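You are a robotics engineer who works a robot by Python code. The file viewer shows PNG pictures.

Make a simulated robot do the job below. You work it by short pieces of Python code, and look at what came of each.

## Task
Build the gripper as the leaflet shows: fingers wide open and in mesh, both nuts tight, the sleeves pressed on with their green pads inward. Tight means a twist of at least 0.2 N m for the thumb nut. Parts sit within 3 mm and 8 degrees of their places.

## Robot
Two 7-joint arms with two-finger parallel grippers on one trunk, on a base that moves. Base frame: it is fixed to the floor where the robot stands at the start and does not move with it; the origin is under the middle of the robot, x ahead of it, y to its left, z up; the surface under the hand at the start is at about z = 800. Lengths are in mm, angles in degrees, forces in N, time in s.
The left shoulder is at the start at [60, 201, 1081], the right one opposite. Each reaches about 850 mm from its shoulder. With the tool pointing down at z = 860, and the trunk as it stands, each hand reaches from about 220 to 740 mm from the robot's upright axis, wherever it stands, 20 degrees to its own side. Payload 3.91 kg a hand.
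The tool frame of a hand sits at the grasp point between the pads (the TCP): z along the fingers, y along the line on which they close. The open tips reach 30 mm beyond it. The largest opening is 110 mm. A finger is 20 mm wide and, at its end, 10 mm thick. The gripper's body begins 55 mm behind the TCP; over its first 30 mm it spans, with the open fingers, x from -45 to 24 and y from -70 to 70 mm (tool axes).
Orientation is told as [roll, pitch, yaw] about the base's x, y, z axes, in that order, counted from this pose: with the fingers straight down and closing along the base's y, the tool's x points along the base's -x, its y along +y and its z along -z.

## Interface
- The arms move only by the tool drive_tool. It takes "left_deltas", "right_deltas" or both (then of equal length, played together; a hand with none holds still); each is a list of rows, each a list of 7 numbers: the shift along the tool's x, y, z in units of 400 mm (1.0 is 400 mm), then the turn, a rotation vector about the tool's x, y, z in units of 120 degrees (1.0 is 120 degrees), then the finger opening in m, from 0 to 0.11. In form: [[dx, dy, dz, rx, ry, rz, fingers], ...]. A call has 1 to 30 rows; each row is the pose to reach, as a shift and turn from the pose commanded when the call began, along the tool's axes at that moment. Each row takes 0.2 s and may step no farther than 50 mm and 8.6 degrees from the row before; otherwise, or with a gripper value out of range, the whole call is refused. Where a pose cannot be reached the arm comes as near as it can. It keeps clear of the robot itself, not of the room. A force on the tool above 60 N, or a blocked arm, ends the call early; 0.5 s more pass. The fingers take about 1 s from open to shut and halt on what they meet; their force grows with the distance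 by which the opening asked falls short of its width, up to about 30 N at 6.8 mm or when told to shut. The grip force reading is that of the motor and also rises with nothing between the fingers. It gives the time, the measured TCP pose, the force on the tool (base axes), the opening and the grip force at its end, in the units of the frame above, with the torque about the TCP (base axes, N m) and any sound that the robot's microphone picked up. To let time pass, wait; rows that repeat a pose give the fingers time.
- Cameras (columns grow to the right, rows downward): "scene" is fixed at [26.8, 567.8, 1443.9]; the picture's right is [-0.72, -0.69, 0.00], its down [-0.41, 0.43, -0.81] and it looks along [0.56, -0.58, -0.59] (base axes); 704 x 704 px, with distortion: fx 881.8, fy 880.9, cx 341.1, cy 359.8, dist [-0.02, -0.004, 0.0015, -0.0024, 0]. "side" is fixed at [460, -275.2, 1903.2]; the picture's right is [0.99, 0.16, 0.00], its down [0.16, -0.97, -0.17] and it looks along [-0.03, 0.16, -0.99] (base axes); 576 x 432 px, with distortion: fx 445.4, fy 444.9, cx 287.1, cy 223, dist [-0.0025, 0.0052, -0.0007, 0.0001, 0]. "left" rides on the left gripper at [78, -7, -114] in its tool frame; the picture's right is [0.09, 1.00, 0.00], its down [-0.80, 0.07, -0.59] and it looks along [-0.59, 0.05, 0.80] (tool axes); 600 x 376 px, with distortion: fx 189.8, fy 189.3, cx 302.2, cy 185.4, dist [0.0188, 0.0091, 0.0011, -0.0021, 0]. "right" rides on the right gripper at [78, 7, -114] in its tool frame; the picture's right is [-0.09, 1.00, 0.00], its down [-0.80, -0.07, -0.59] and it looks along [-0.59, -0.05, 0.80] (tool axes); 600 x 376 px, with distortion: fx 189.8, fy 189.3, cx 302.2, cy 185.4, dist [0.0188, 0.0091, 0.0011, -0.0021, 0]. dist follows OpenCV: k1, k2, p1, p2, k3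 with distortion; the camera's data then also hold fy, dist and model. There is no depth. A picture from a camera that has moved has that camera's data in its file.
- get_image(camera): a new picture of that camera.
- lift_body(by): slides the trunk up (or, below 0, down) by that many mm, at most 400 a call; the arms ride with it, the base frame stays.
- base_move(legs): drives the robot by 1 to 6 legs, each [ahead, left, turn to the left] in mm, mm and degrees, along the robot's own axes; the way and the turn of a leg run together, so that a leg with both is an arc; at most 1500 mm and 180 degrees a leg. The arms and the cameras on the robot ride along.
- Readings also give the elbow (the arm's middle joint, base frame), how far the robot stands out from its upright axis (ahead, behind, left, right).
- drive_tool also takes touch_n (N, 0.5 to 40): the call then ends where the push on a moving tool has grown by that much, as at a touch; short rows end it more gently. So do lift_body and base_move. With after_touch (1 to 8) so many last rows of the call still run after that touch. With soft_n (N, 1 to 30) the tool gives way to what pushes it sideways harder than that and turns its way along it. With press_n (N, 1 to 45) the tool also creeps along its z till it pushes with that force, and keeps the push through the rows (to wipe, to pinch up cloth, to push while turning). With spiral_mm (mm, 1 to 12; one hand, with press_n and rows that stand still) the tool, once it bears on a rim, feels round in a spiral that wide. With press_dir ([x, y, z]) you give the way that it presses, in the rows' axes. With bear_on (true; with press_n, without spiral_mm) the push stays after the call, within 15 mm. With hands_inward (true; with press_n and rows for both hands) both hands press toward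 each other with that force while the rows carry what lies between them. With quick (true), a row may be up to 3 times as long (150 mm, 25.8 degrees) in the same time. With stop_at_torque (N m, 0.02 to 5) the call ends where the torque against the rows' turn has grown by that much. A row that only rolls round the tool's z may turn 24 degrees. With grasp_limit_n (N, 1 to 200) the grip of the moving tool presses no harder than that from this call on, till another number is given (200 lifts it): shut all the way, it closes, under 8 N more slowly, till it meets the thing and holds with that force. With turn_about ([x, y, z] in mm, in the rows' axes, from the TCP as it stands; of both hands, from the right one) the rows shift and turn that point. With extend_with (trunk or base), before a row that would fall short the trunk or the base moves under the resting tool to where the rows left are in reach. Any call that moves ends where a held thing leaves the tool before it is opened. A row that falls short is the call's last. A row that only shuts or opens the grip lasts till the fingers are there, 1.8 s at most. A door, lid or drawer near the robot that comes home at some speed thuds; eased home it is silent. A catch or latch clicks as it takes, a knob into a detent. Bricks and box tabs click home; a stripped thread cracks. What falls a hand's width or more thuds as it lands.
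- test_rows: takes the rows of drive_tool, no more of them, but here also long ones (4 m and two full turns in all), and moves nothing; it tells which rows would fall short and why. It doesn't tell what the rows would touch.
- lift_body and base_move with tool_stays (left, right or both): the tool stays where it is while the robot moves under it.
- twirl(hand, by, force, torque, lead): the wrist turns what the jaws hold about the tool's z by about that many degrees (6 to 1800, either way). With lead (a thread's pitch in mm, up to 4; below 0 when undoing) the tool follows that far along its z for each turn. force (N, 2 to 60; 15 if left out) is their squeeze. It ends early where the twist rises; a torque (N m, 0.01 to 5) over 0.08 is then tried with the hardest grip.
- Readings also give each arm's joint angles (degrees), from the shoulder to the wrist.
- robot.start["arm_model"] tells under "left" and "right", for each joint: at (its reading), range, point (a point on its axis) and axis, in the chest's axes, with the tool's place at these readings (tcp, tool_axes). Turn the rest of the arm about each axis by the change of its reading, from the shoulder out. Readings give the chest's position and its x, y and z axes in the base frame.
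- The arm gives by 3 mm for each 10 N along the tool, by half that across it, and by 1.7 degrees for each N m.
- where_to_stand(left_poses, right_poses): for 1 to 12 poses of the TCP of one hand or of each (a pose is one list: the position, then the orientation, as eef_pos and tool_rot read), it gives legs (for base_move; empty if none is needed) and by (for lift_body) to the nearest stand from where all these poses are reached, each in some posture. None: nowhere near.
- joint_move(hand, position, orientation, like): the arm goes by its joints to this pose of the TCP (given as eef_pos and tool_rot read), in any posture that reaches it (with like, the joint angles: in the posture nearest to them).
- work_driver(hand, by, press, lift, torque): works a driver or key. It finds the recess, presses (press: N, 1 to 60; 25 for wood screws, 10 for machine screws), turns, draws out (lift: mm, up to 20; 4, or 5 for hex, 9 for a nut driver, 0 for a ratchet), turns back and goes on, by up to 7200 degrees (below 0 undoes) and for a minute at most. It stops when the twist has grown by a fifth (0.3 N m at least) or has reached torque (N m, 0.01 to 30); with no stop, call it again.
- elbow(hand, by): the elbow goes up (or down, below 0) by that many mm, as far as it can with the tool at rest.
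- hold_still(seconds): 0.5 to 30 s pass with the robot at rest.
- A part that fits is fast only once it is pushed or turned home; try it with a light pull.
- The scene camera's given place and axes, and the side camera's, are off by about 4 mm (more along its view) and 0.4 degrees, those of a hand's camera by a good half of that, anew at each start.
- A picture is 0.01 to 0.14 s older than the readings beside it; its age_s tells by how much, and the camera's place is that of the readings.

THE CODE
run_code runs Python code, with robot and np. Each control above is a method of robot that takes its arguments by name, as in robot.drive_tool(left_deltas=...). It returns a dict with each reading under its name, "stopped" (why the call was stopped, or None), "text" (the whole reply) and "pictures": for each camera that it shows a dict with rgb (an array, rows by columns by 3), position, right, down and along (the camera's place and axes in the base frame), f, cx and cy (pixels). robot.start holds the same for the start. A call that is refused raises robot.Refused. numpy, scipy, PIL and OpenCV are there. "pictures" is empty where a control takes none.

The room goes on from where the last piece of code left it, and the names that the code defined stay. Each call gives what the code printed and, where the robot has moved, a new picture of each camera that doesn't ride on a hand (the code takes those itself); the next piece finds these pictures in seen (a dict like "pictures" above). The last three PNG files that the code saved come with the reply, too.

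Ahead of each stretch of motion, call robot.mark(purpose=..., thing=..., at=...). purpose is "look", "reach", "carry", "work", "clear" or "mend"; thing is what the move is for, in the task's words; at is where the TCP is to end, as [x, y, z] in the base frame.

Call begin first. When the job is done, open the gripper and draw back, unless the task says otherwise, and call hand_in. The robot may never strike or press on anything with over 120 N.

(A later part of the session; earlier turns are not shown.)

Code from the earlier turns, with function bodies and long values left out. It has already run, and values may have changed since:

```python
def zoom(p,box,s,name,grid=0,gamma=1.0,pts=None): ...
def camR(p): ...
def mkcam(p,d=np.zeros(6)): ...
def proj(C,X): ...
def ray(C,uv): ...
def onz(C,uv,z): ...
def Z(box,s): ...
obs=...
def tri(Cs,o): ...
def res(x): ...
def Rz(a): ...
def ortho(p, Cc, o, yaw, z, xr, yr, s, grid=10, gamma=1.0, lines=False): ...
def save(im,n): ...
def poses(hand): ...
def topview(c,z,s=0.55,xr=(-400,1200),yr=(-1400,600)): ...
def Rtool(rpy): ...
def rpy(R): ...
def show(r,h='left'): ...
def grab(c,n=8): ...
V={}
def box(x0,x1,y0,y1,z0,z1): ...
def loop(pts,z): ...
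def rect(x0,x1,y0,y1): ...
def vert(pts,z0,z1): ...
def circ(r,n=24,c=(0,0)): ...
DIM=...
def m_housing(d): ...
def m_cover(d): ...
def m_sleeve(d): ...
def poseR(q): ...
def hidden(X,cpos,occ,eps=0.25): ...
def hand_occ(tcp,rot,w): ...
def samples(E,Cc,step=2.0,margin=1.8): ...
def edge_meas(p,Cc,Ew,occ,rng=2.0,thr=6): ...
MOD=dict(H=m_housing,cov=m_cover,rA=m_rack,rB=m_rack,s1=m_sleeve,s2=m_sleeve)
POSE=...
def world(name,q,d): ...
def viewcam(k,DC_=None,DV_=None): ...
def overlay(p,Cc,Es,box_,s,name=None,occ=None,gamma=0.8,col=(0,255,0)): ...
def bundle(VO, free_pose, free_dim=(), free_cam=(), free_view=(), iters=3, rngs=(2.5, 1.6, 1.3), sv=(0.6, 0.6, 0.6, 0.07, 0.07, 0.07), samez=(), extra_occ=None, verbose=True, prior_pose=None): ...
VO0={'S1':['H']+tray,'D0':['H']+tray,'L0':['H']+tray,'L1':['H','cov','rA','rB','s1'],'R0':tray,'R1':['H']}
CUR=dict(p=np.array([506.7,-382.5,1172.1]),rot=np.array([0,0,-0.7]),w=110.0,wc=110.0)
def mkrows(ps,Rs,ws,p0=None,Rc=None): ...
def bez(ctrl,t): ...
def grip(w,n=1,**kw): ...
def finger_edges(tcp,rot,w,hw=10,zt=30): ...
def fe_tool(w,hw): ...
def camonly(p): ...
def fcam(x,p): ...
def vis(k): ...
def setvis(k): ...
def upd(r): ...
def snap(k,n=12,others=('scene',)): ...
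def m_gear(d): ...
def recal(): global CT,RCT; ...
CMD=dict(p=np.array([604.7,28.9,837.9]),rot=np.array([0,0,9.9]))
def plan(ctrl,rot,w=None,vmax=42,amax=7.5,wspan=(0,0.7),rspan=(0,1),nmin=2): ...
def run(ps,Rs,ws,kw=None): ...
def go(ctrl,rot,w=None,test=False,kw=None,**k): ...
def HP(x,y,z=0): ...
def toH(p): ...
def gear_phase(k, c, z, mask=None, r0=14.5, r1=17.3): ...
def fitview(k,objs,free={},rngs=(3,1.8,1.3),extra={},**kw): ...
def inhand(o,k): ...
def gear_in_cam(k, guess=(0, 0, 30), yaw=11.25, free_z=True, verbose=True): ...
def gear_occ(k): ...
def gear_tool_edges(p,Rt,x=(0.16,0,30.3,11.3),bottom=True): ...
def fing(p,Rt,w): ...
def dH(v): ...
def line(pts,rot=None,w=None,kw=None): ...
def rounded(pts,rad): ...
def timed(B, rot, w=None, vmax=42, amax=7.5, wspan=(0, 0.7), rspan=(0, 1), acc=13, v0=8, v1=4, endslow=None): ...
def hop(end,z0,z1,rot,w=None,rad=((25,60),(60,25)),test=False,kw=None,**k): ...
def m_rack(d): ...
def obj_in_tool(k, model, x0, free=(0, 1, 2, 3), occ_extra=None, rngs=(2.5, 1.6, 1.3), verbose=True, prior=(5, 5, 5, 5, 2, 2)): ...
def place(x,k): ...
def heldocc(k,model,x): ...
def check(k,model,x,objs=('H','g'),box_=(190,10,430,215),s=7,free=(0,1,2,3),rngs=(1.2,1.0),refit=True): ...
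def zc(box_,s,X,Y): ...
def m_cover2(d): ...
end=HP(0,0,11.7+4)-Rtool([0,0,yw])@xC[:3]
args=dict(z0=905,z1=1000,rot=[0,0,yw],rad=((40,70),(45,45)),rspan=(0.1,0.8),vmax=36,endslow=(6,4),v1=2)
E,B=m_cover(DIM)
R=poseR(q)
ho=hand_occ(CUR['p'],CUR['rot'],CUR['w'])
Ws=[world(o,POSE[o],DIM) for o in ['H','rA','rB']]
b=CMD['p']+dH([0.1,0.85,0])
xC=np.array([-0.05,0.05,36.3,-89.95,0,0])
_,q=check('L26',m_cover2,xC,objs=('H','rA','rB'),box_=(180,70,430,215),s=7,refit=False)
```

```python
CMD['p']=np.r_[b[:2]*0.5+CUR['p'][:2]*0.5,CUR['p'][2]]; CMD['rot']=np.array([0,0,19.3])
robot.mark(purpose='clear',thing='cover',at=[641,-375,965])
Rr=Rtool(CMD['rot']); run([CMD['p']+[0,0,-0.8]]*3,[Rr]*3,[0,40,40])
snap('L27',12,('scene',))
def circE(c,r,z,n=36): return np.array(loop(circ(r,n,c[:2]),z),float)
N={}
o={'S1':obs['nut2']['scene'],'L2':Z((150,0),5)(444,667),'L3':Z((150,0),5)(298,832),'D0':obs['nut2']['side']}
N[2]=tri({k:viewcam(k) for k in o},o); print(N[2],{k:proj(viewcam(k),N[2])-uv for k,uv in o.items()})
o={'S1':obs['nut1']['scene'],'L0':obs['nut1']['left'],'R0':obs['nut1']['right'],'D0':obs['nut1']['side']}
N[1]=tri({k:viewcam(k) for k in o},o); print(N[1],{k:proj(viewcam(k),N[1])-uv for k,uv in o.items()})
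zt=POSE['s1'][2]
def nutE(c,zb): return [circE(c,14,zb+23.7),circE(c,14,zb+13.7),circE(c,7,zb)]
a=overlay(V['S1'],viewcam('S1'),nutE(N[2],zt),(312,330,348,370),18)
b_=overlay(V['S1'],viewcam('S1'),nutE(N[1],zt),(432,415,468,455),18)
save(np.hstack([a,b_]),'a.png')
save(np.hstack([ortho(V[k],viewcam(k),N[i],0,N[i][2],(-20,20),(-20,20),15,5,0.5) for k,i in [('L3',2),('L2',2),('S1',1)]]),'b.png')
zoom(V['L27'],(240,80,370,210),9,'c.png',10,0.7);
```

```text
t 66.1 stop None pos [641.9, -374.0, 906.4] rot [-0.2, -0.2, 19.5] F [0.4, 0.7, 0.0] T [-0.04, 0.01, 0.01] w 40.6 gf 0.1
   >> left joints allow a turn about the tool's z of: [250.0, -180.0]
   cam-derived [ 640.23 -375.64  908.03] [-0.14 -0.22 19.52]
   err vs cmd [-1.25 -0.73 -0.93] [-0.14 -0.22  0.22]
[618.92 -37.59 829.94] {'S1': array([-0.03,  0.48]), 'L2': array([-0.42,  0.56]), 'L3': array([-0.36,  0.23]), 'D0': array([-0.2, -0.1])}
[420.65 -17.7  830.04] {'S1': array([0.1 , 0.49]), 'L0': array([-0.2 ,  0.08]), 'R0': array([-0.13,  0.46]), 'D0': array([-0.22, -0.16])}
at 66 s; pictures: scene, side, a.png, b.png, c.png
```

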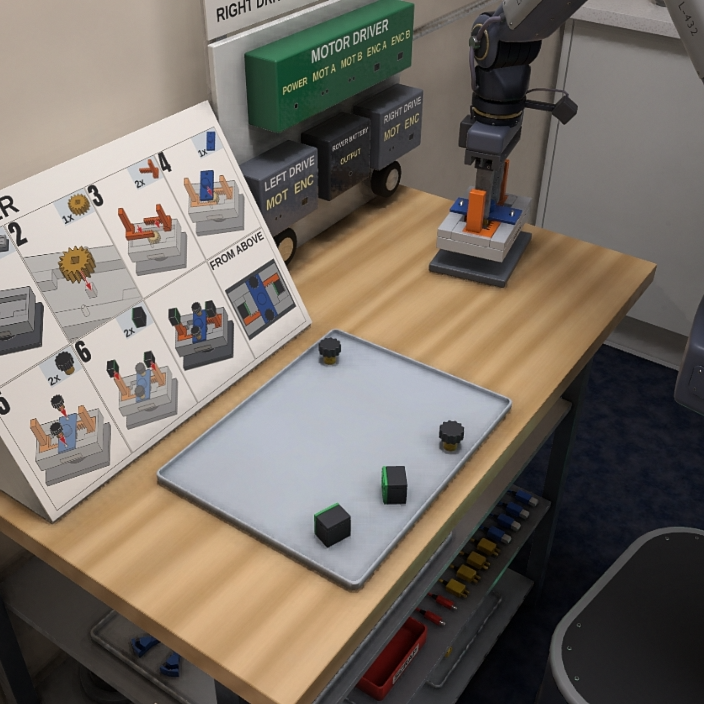

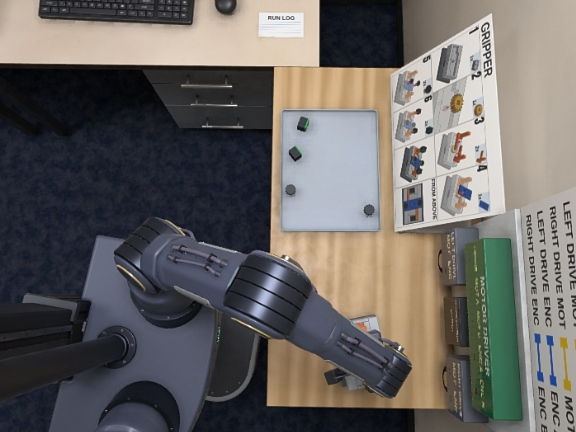

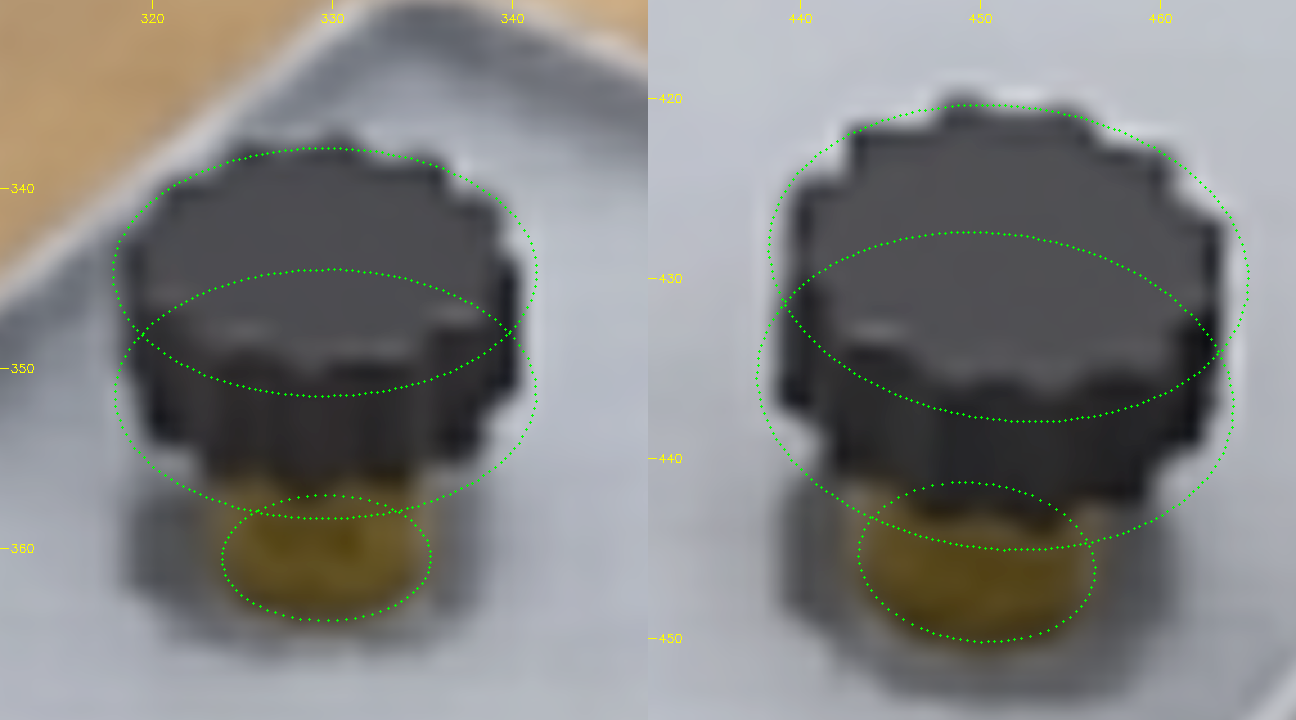

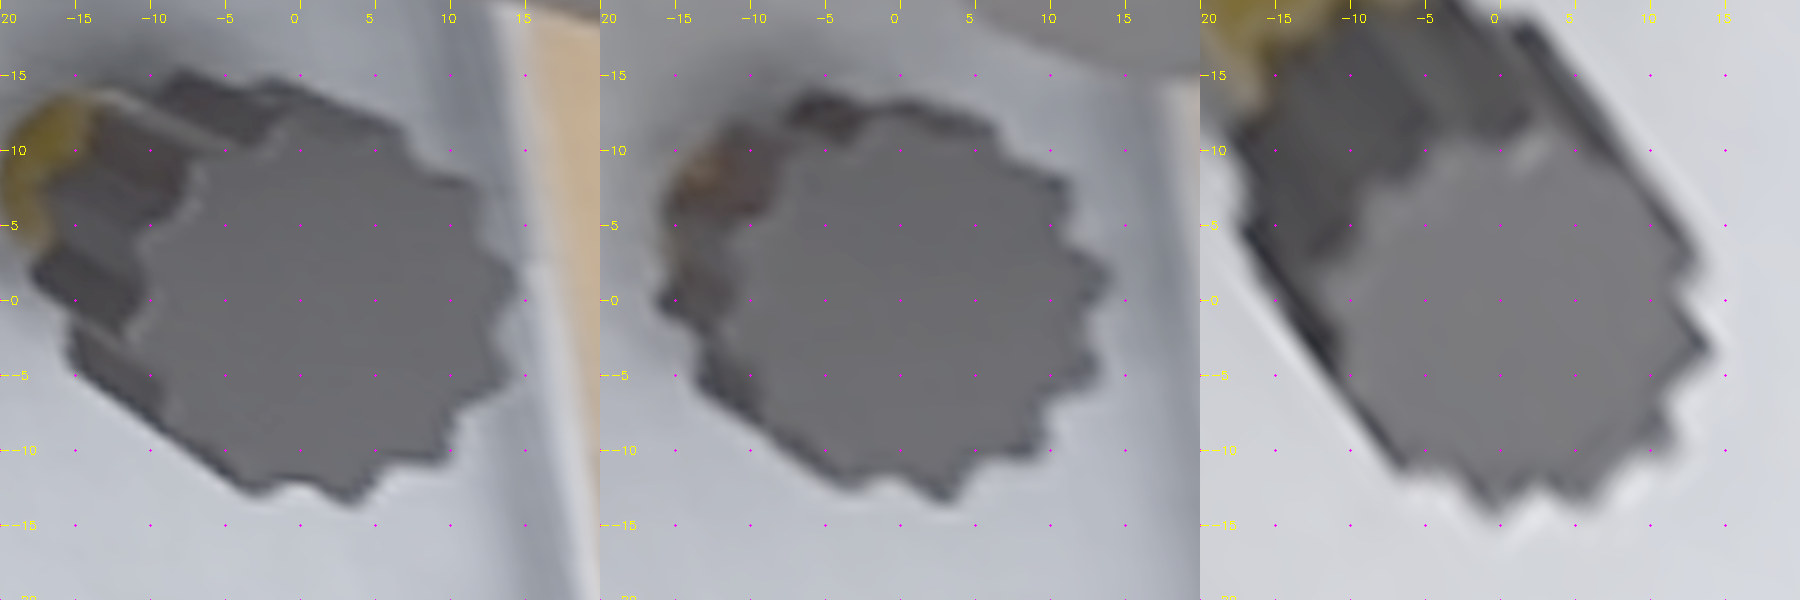

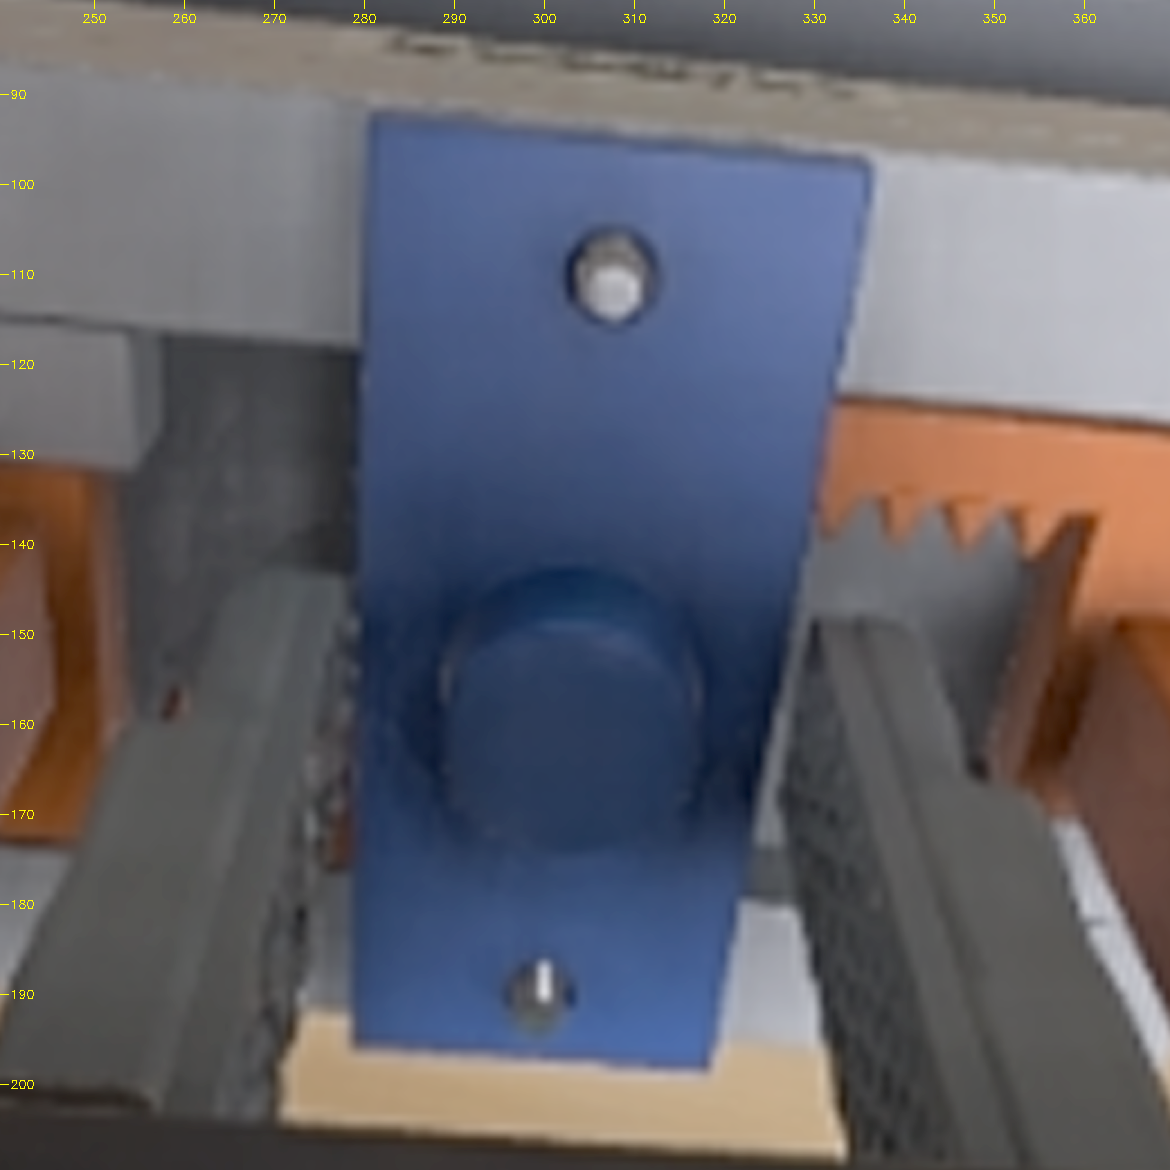

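```python
DIM.update(nr=13.2,nq=11.4,nh=24.0)
def m_nut(d):
    pts=[((d['nr'] if i%2==0 else d['nq'])*np.cos(np.radians(15*i)),(d['nr'] if i%2==0 else d['nq'])*np.sin(np.radians(15*i))) for i in range(24)]
    return np.array(loop(pts,d['nh']),float),[box(-9,9,-9,9,14,d['nh']),box(-11,11,-5,5,14,d['nh']),box(-5,5,-11,11,14,d['nh']),box(-6,6,-6,6,0,14)]
MOD['n1']=MOD['n2']=m_nut
POSE['cov'][:]=np.r_[HP(0,0,0),POSE['H'][3]]
zt=POSE['s1'][2]
n2=onz(viewcam('L2'),proj(viewcam('L2'),N[2]+[0.6,-0.3,0]),zt+24); print(n2)
POSE['n2']=np.r_[n2[:2],zt,9.]
q=POSE['n2']; end=[q[0],q[1],zt+13+30]
args=dict(z0=1003,z1=915,rot=[0,0,24],w=42,rad=((32,45),(70,40)),rspan=(0.15,0.85),endslow=(5,4),v1=2)
ps=hop(end,test=True,**args); print(np.c_[[toH(p)-[0,0,30] for p in ps],ps[:,3]])
robot.mark(purpose='reach',thing='first thumb nut',at=[619,-38,847])
hop(end,**args)
snap('L28',16,('scene',))
zoom(V['L28'],(255,120,355,200),14,'a.png',10,0.6)
save(ortho(V['L28'],viewcam('L28'),CUR['p'],CUR['rot'][2],zt+24,(-25,25),(-25,25),18,5,0.5),'b.png')
```

```text
[619.15 -37.72 830.71]
16 every row is in reach
[[   0.13   -0.04   20.83   19.3 ]
 [   0.13   -0.04   46.64   19.3 ]
 [  -3.06    0.85   83.46   19.36]
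 [ -38.86   10.82   90.54   19.85]
 [ -76.59   21.32   80.39   20.41]
 [-114.31   31.83   70.19   21.02]
 [-152.03   42.33   60.     21.66]
 [-189.75   52.84   49.8    22.3 ]
 [-227.48   63.34   39.6    22.91]
 [-265.18   73.84   29.34   23.47]
 [-299.62   83.43   14.57   23.94]
 [-320.62   89.28   -6.86   24.  ]
 [-325.41   90.61  -28.52   24.  ]
 [-325.41   90.61  -42.56   24.  ]
 [-325.41   90.61  -48.53   24.  ]
 [-325.41   90.61  -52.16   24.  ]]
t 69.6 stop None pos [618.1, -36.6, 846.6] rot [-0.1, -0.1, 23.8] F [-0.5, 0.0, -0.8] T [-0.02, 0.01, 0.05] w 41.4 gf 0.0
   >> left joints allow a turn about the tool's z of: [210.0, -210.0]
   cam-derived [619.16 -37.75 848.19] [-0.13 -0.12 23.81]
   err vs cmd [ 0.   -0.03 -1.52] [-0.13 -0.12 -0.19]
at 70 s; pictures: scene, side, a.png, b.png
```

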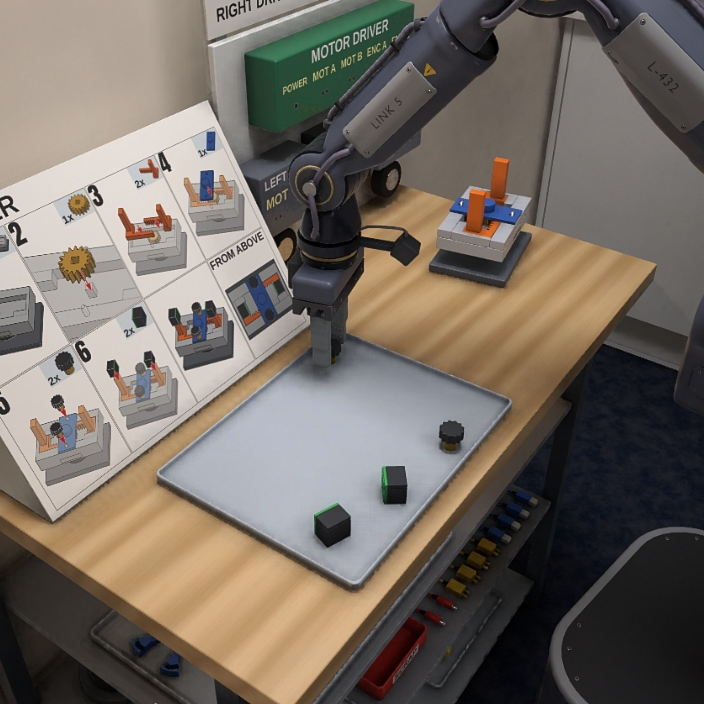

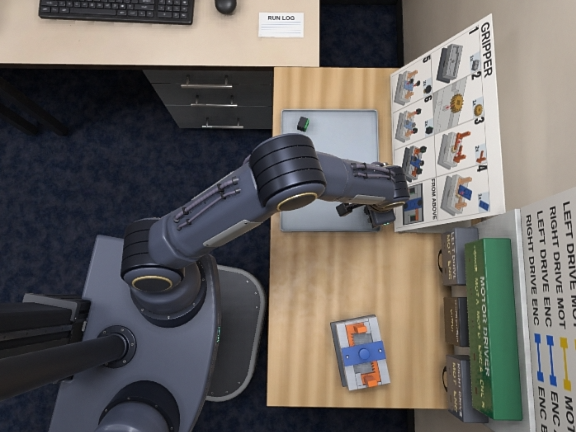

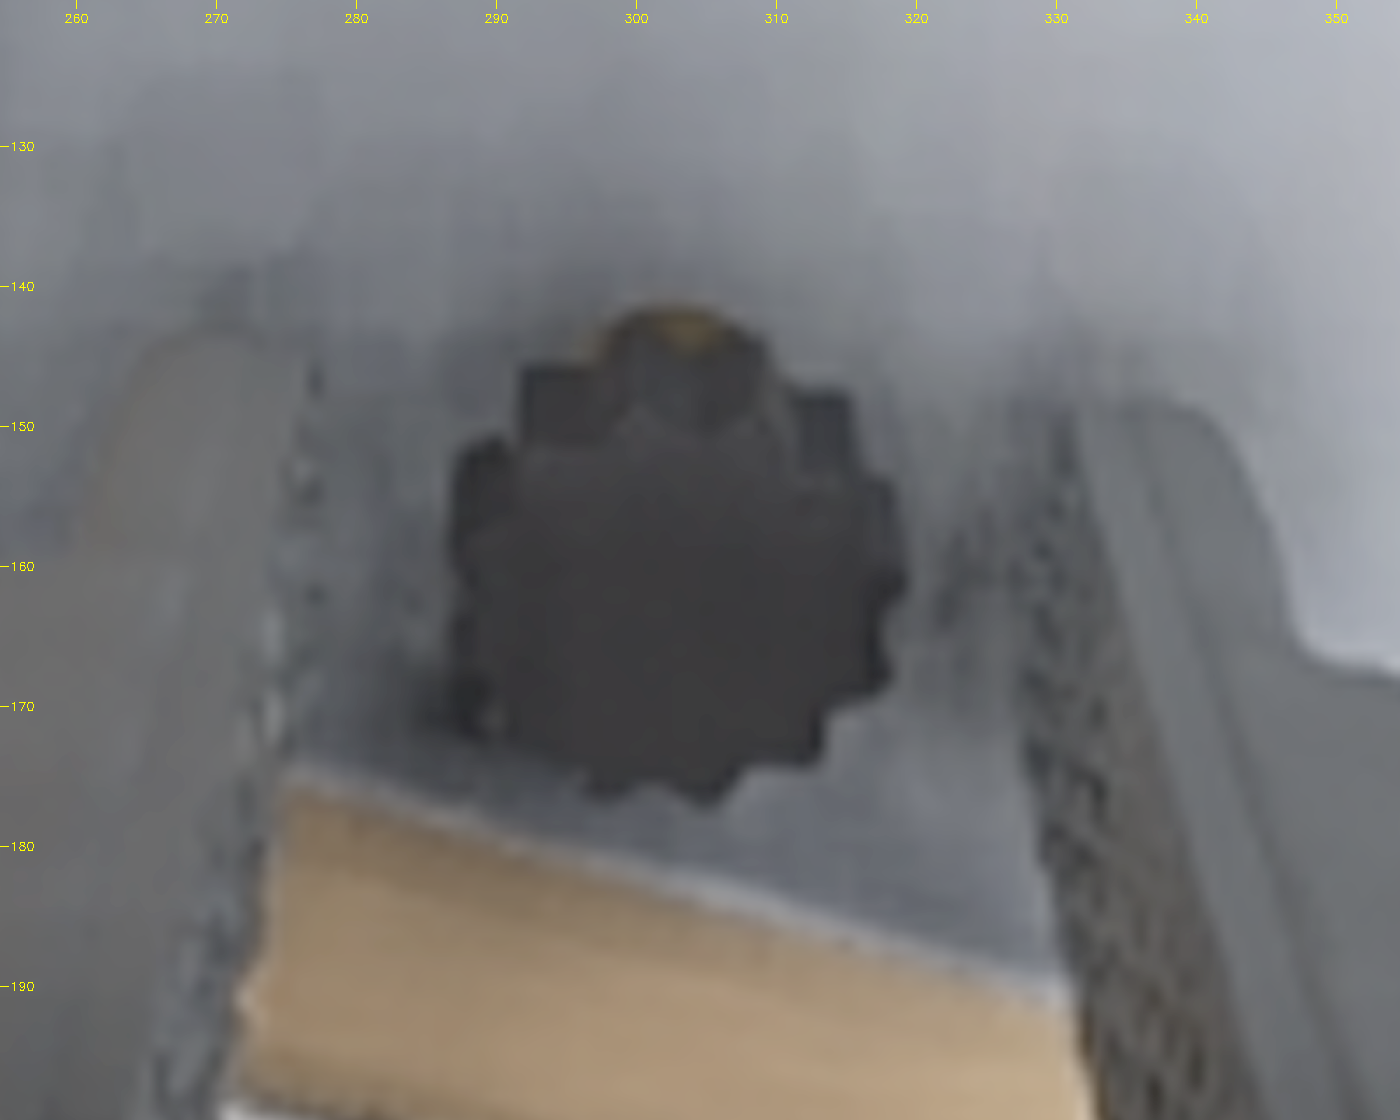

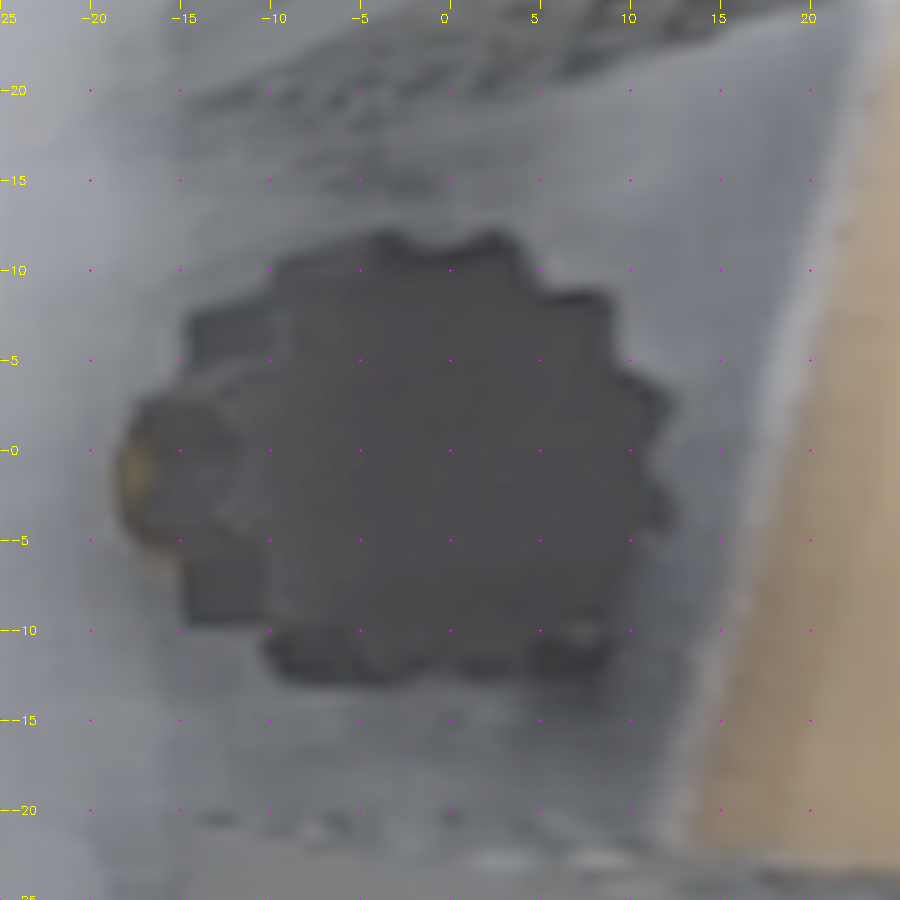

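```python
grip(0)
snap('L29',16,('scene',))
assert 20<CUR['w']<28
xN=obj_in_tool('L28',m_nut,[0.3,-0.4,42.5,-15],free=(0,1,3),rngs=(1.3,1.0))
xN=obj_in_tool('L29',m_nut,[0.3,0,42.5,-15],free=(0,1,3),rngs=(1.3,1.0))
robot.mark(purpose='carry',thing='first thumb nut',at=[676,-362,920])
yw=24
end=HP(0,37.1,11.7+4)-Rtool([0,0,yw])@np.r_[xN[0],0,42.5]; print(toH(end),yw)
args=dict(z0=915,z1=958,rot=[0,0,yw],rad=((40,70),(55,20)),rspan=(0.1,0.8),vmax=34,endslow=(6,4),v1=2)
ps=hop(end,test=True,**args); print(np.c_[[toH(p)-[0,0,42.5] for p in ps],ps[:,3]])
hop(end,**args)
snap('L30',16,('scene','right'))
_,q=check('L30',m_nut,xN,objs=('H','rA','rB','cov'),box_=(180,30,430,215),s=7,refit=False)
def nutE(q): return [circE(q,13,q[2]+24),circE(q,13,q[2]+14),circE(q,7.5,q[2])]
def studE(y): return [circE(HP(0,y),2.9,POSE['H'][2]+11.7,16),circE(HP(0,y),2.9,POSE['H'][2]+4.2,16)]
overlay(V['L30sc'],viewcam('L30sc'),nutE(q)+studE(37.1),(440,165,490,215),22,'b.png');
```

```text
t 70.4 stop None pos [617.6, -36.5, 846.8] rot [-0.1, 0.0, 23.8] F [0.2, 0.2, -0.5] T [0.03, 0.01, -0.02] w 24.2 gf 30.5
   >> left joints allow a turn about the tool's z of: [210.0, -210.0]
   cam-derived [618.55 -37.66 848.33] [-0.1  -0.07 23.81]
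L28 in tool [ -0.51  -0.44  42.5  -14.98   0.     0.  ] sd [0.2  0.25 1.27] 11 0.9
L29 in tool [ -1.04   0.24  42.5  -15.12   0.     0.  ] sd [0.22 0.52 1.82] 7 0.4
[ 0.08 36.06 58.2 ] 24
16 every row is in reach
[[-325.41   90.61  -51.17   24.  ]
 [-323.26   90.25  -26.18   24.  ]
 [-302.     86.69   -3.19   24.  ]
 [-271.91   81.65    7.15   24.  ]
 [-240.38   76.36   11.86   24.  ]
 [-208.76   71.06   16.04   24.  ]
 [-177.15   65.76   20.21   24.  ]
 [-145.53   60.47   24.39   24.  ]
 [-113.92   55.17   28.57   24.  ]
 [ -82.3    49.87   32.74   24.  ]
 [ -50.7    44.57   36.9    24.  ]
 [ -23.39   39.99   38.22   24.  ]
 [  -4.97   36.91   33.34   24.  ]
 [   0.08   36.06   23.78   24.  ]
 [   0.08   36.06   19.28   24.  ]
 [   0.08   36.06   15.7    24.  ]]
t 73.9 stop None pos [673.1, -362.5, 927.3] rot [0.0, 0.0, 23.9] F [0.6, 0.2, -0.9] T [-0.01, 0.02, -0.01] w 24.2 gf 29.7
   >> left joints allow a turn about the tool's z of: [250.0, -170.0]
   cam-derived [ 675.69 -364.36  930.75] [-0.03 -0.08 23.85]
   err vs cmd [ 0.16 -1.45  0.68] [-0.03 -0.08 -0.15]
{'L30:H': (371, 0.22), 'L30:rA': (158, 0.36), 'L30:rB': (164, 0.28), 'L30:cov': (50, 0.34)}
L30 [ 0.46  0.11 -0.48 -0.02 -0.05  0.04]
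vis [ 675.37 -364.14  931.22] [-0.04 -0.1  23.79] reading [ 675.69 -364.36  930.75] [-0.03 -0.08 23.85]
   err vs cmd [-0.15 -1.23  1.15] [-0.04 -0.1  -0.21]
PART in housing frame [ 0.91 36.6  16.85] yaw 79.3203048730237 tilt [-0.02 -0.11] | CMD in H [ 0.08 36.06 58.2 ] tcp in H [ 1.2  35.51 59.35]
at 74 s; pictures: scene, side, a.png, b.png
```

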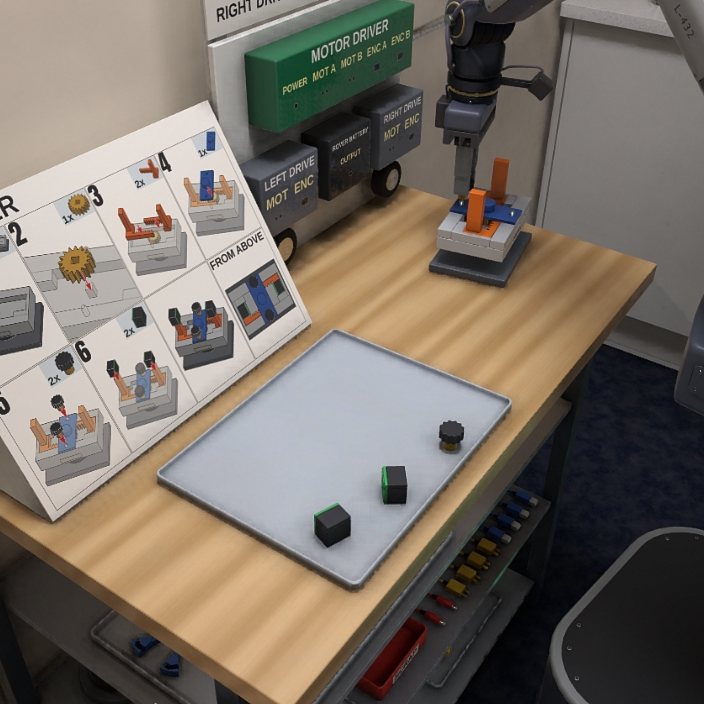

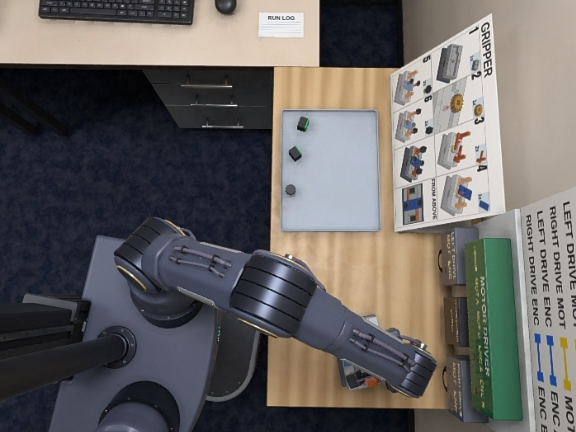

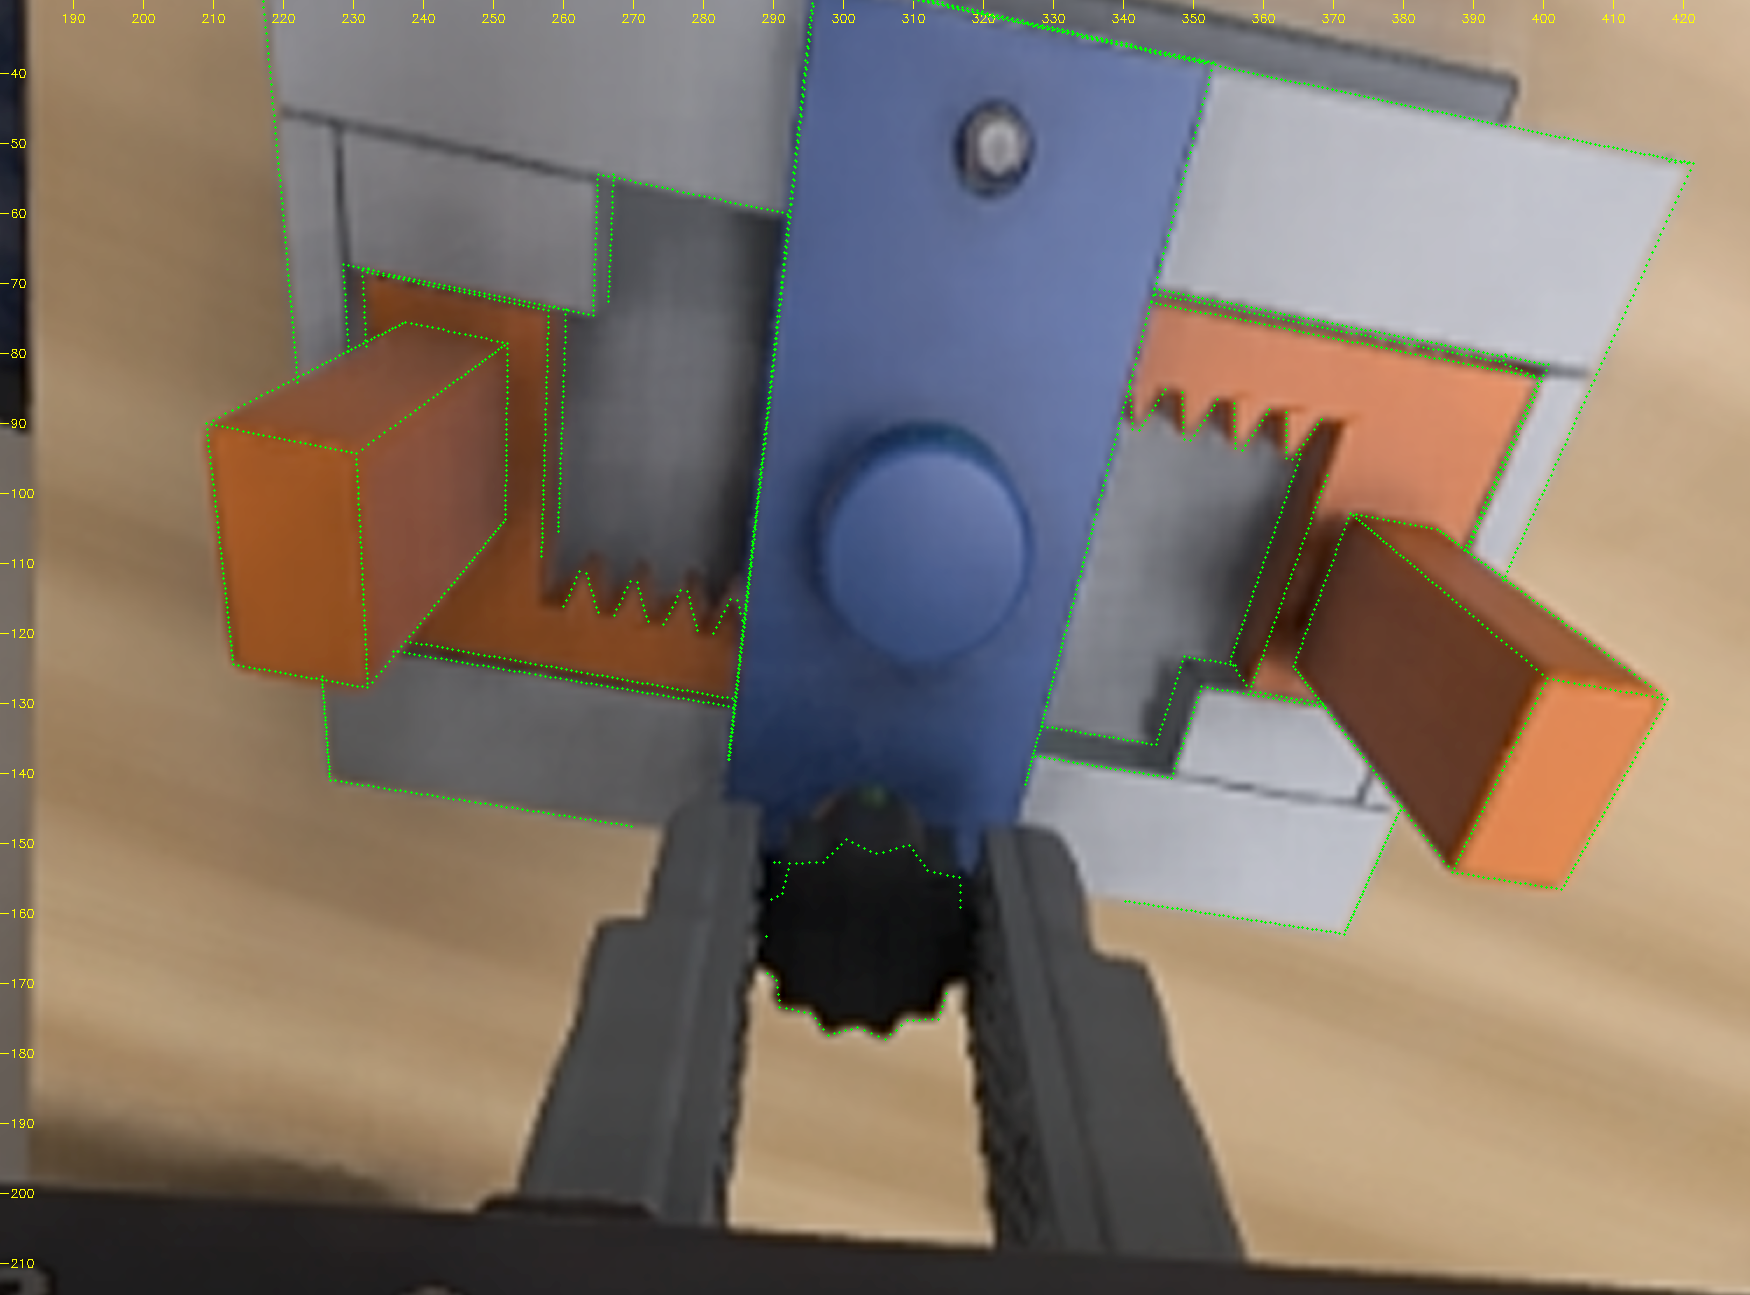

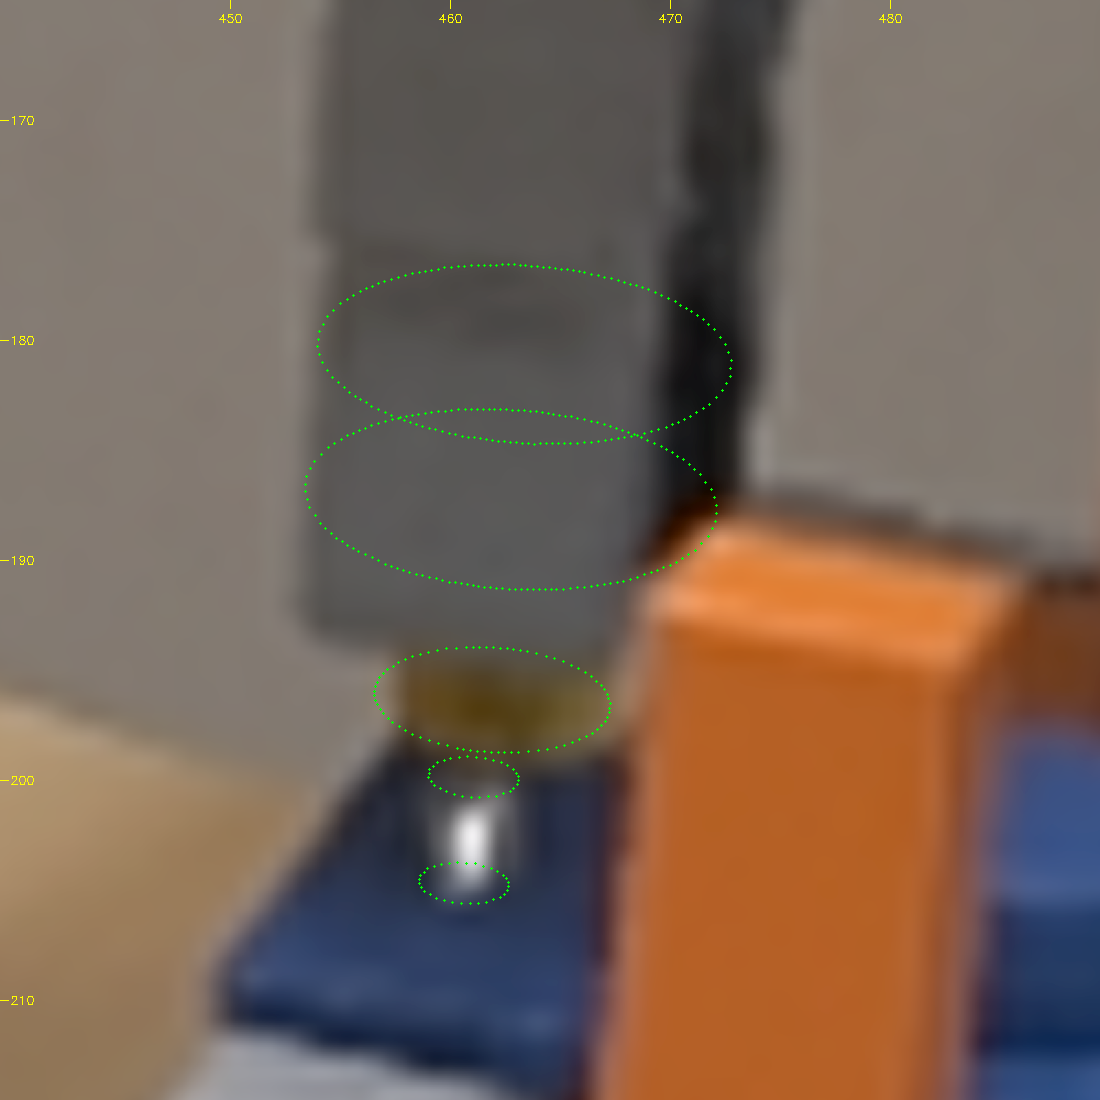

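```python
b=CMD['p']+dH([-0.6,1.0,0])
line([b+[0,0,-z] for z in [1,2,3,4,5,6,7,8,9,10,11,12]],kw=dict(touch_n=3))
snap('L31',16,('scene','right'))
xN=np.array([-0.4,0,43.3,-15,0,0])
_,q=check('L31',m_nut,xN,objs=('H','rA','rB','cov'),box_=(180,30,430,215),s=7,refit=False)
overlay(V['L31sc'],viewcam('L31sc'),nutE(q)+studE(37.1),(440,165,490,215),22,'a.png')
save(np.hstack([zoom(V['S1'],(230,0,440,210),5,None,10),zoom(V['D0'],(420,210,545,420),5,None,10)]),'b.png')
```

```text
t 75.6 stop stopped in row 6 (left hand): the force on the tool changed by as much as was asked; the commanded pose now lies on the row's line, as far along as the tool got pos [676.0, -361.0, 921.4] rot [0.0, 0.0, 23.8] F [-0.3, 0.1, 0.1] T [-0.03, 0.02, 0.0] w 24.2 gf 29.8
   >> left joints allow a turn about the tool's z of: [250.0, -170.0]
   >> stopped in row 6 (left hand): the force on the tool changed by as much as was asked; the commanded pose now lies on the row's line, as far along as the tool got
   cam-derived [ 676.02 -362.71  924.23] [-0.1  0.  23.8]
   CMD reset to measured
{'L31:H': (379, 0.21), 'L31:rA': (164, 0.33), 'L31:rB': (169, 0.23), 'L31:cov': (51, 0.35)}
L31 [-0.03  0.03  0.1  -0.01 -0.06  0.07]
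vis [ 676.19 -362.82  924.18] [-0.1 -0.  23.7] reading [ 676.02 -362.71  924.23] [-0.1  0.  23.8]
   err vs cmd [ 0.16 -0.11 -0.05] [-0.01 -0.01 -0.1 ]
PART in housing frame [ 0.27 37.12  9.  ] yaw 79.35118137504014 tilt [-0.1  -0.03] | CMD in H [ 0.07 36.59 52.36] tcp in H [ 0.22 36.71 52.3 ]
at 76 s; pictures: scene, side, a.png, b.png
```

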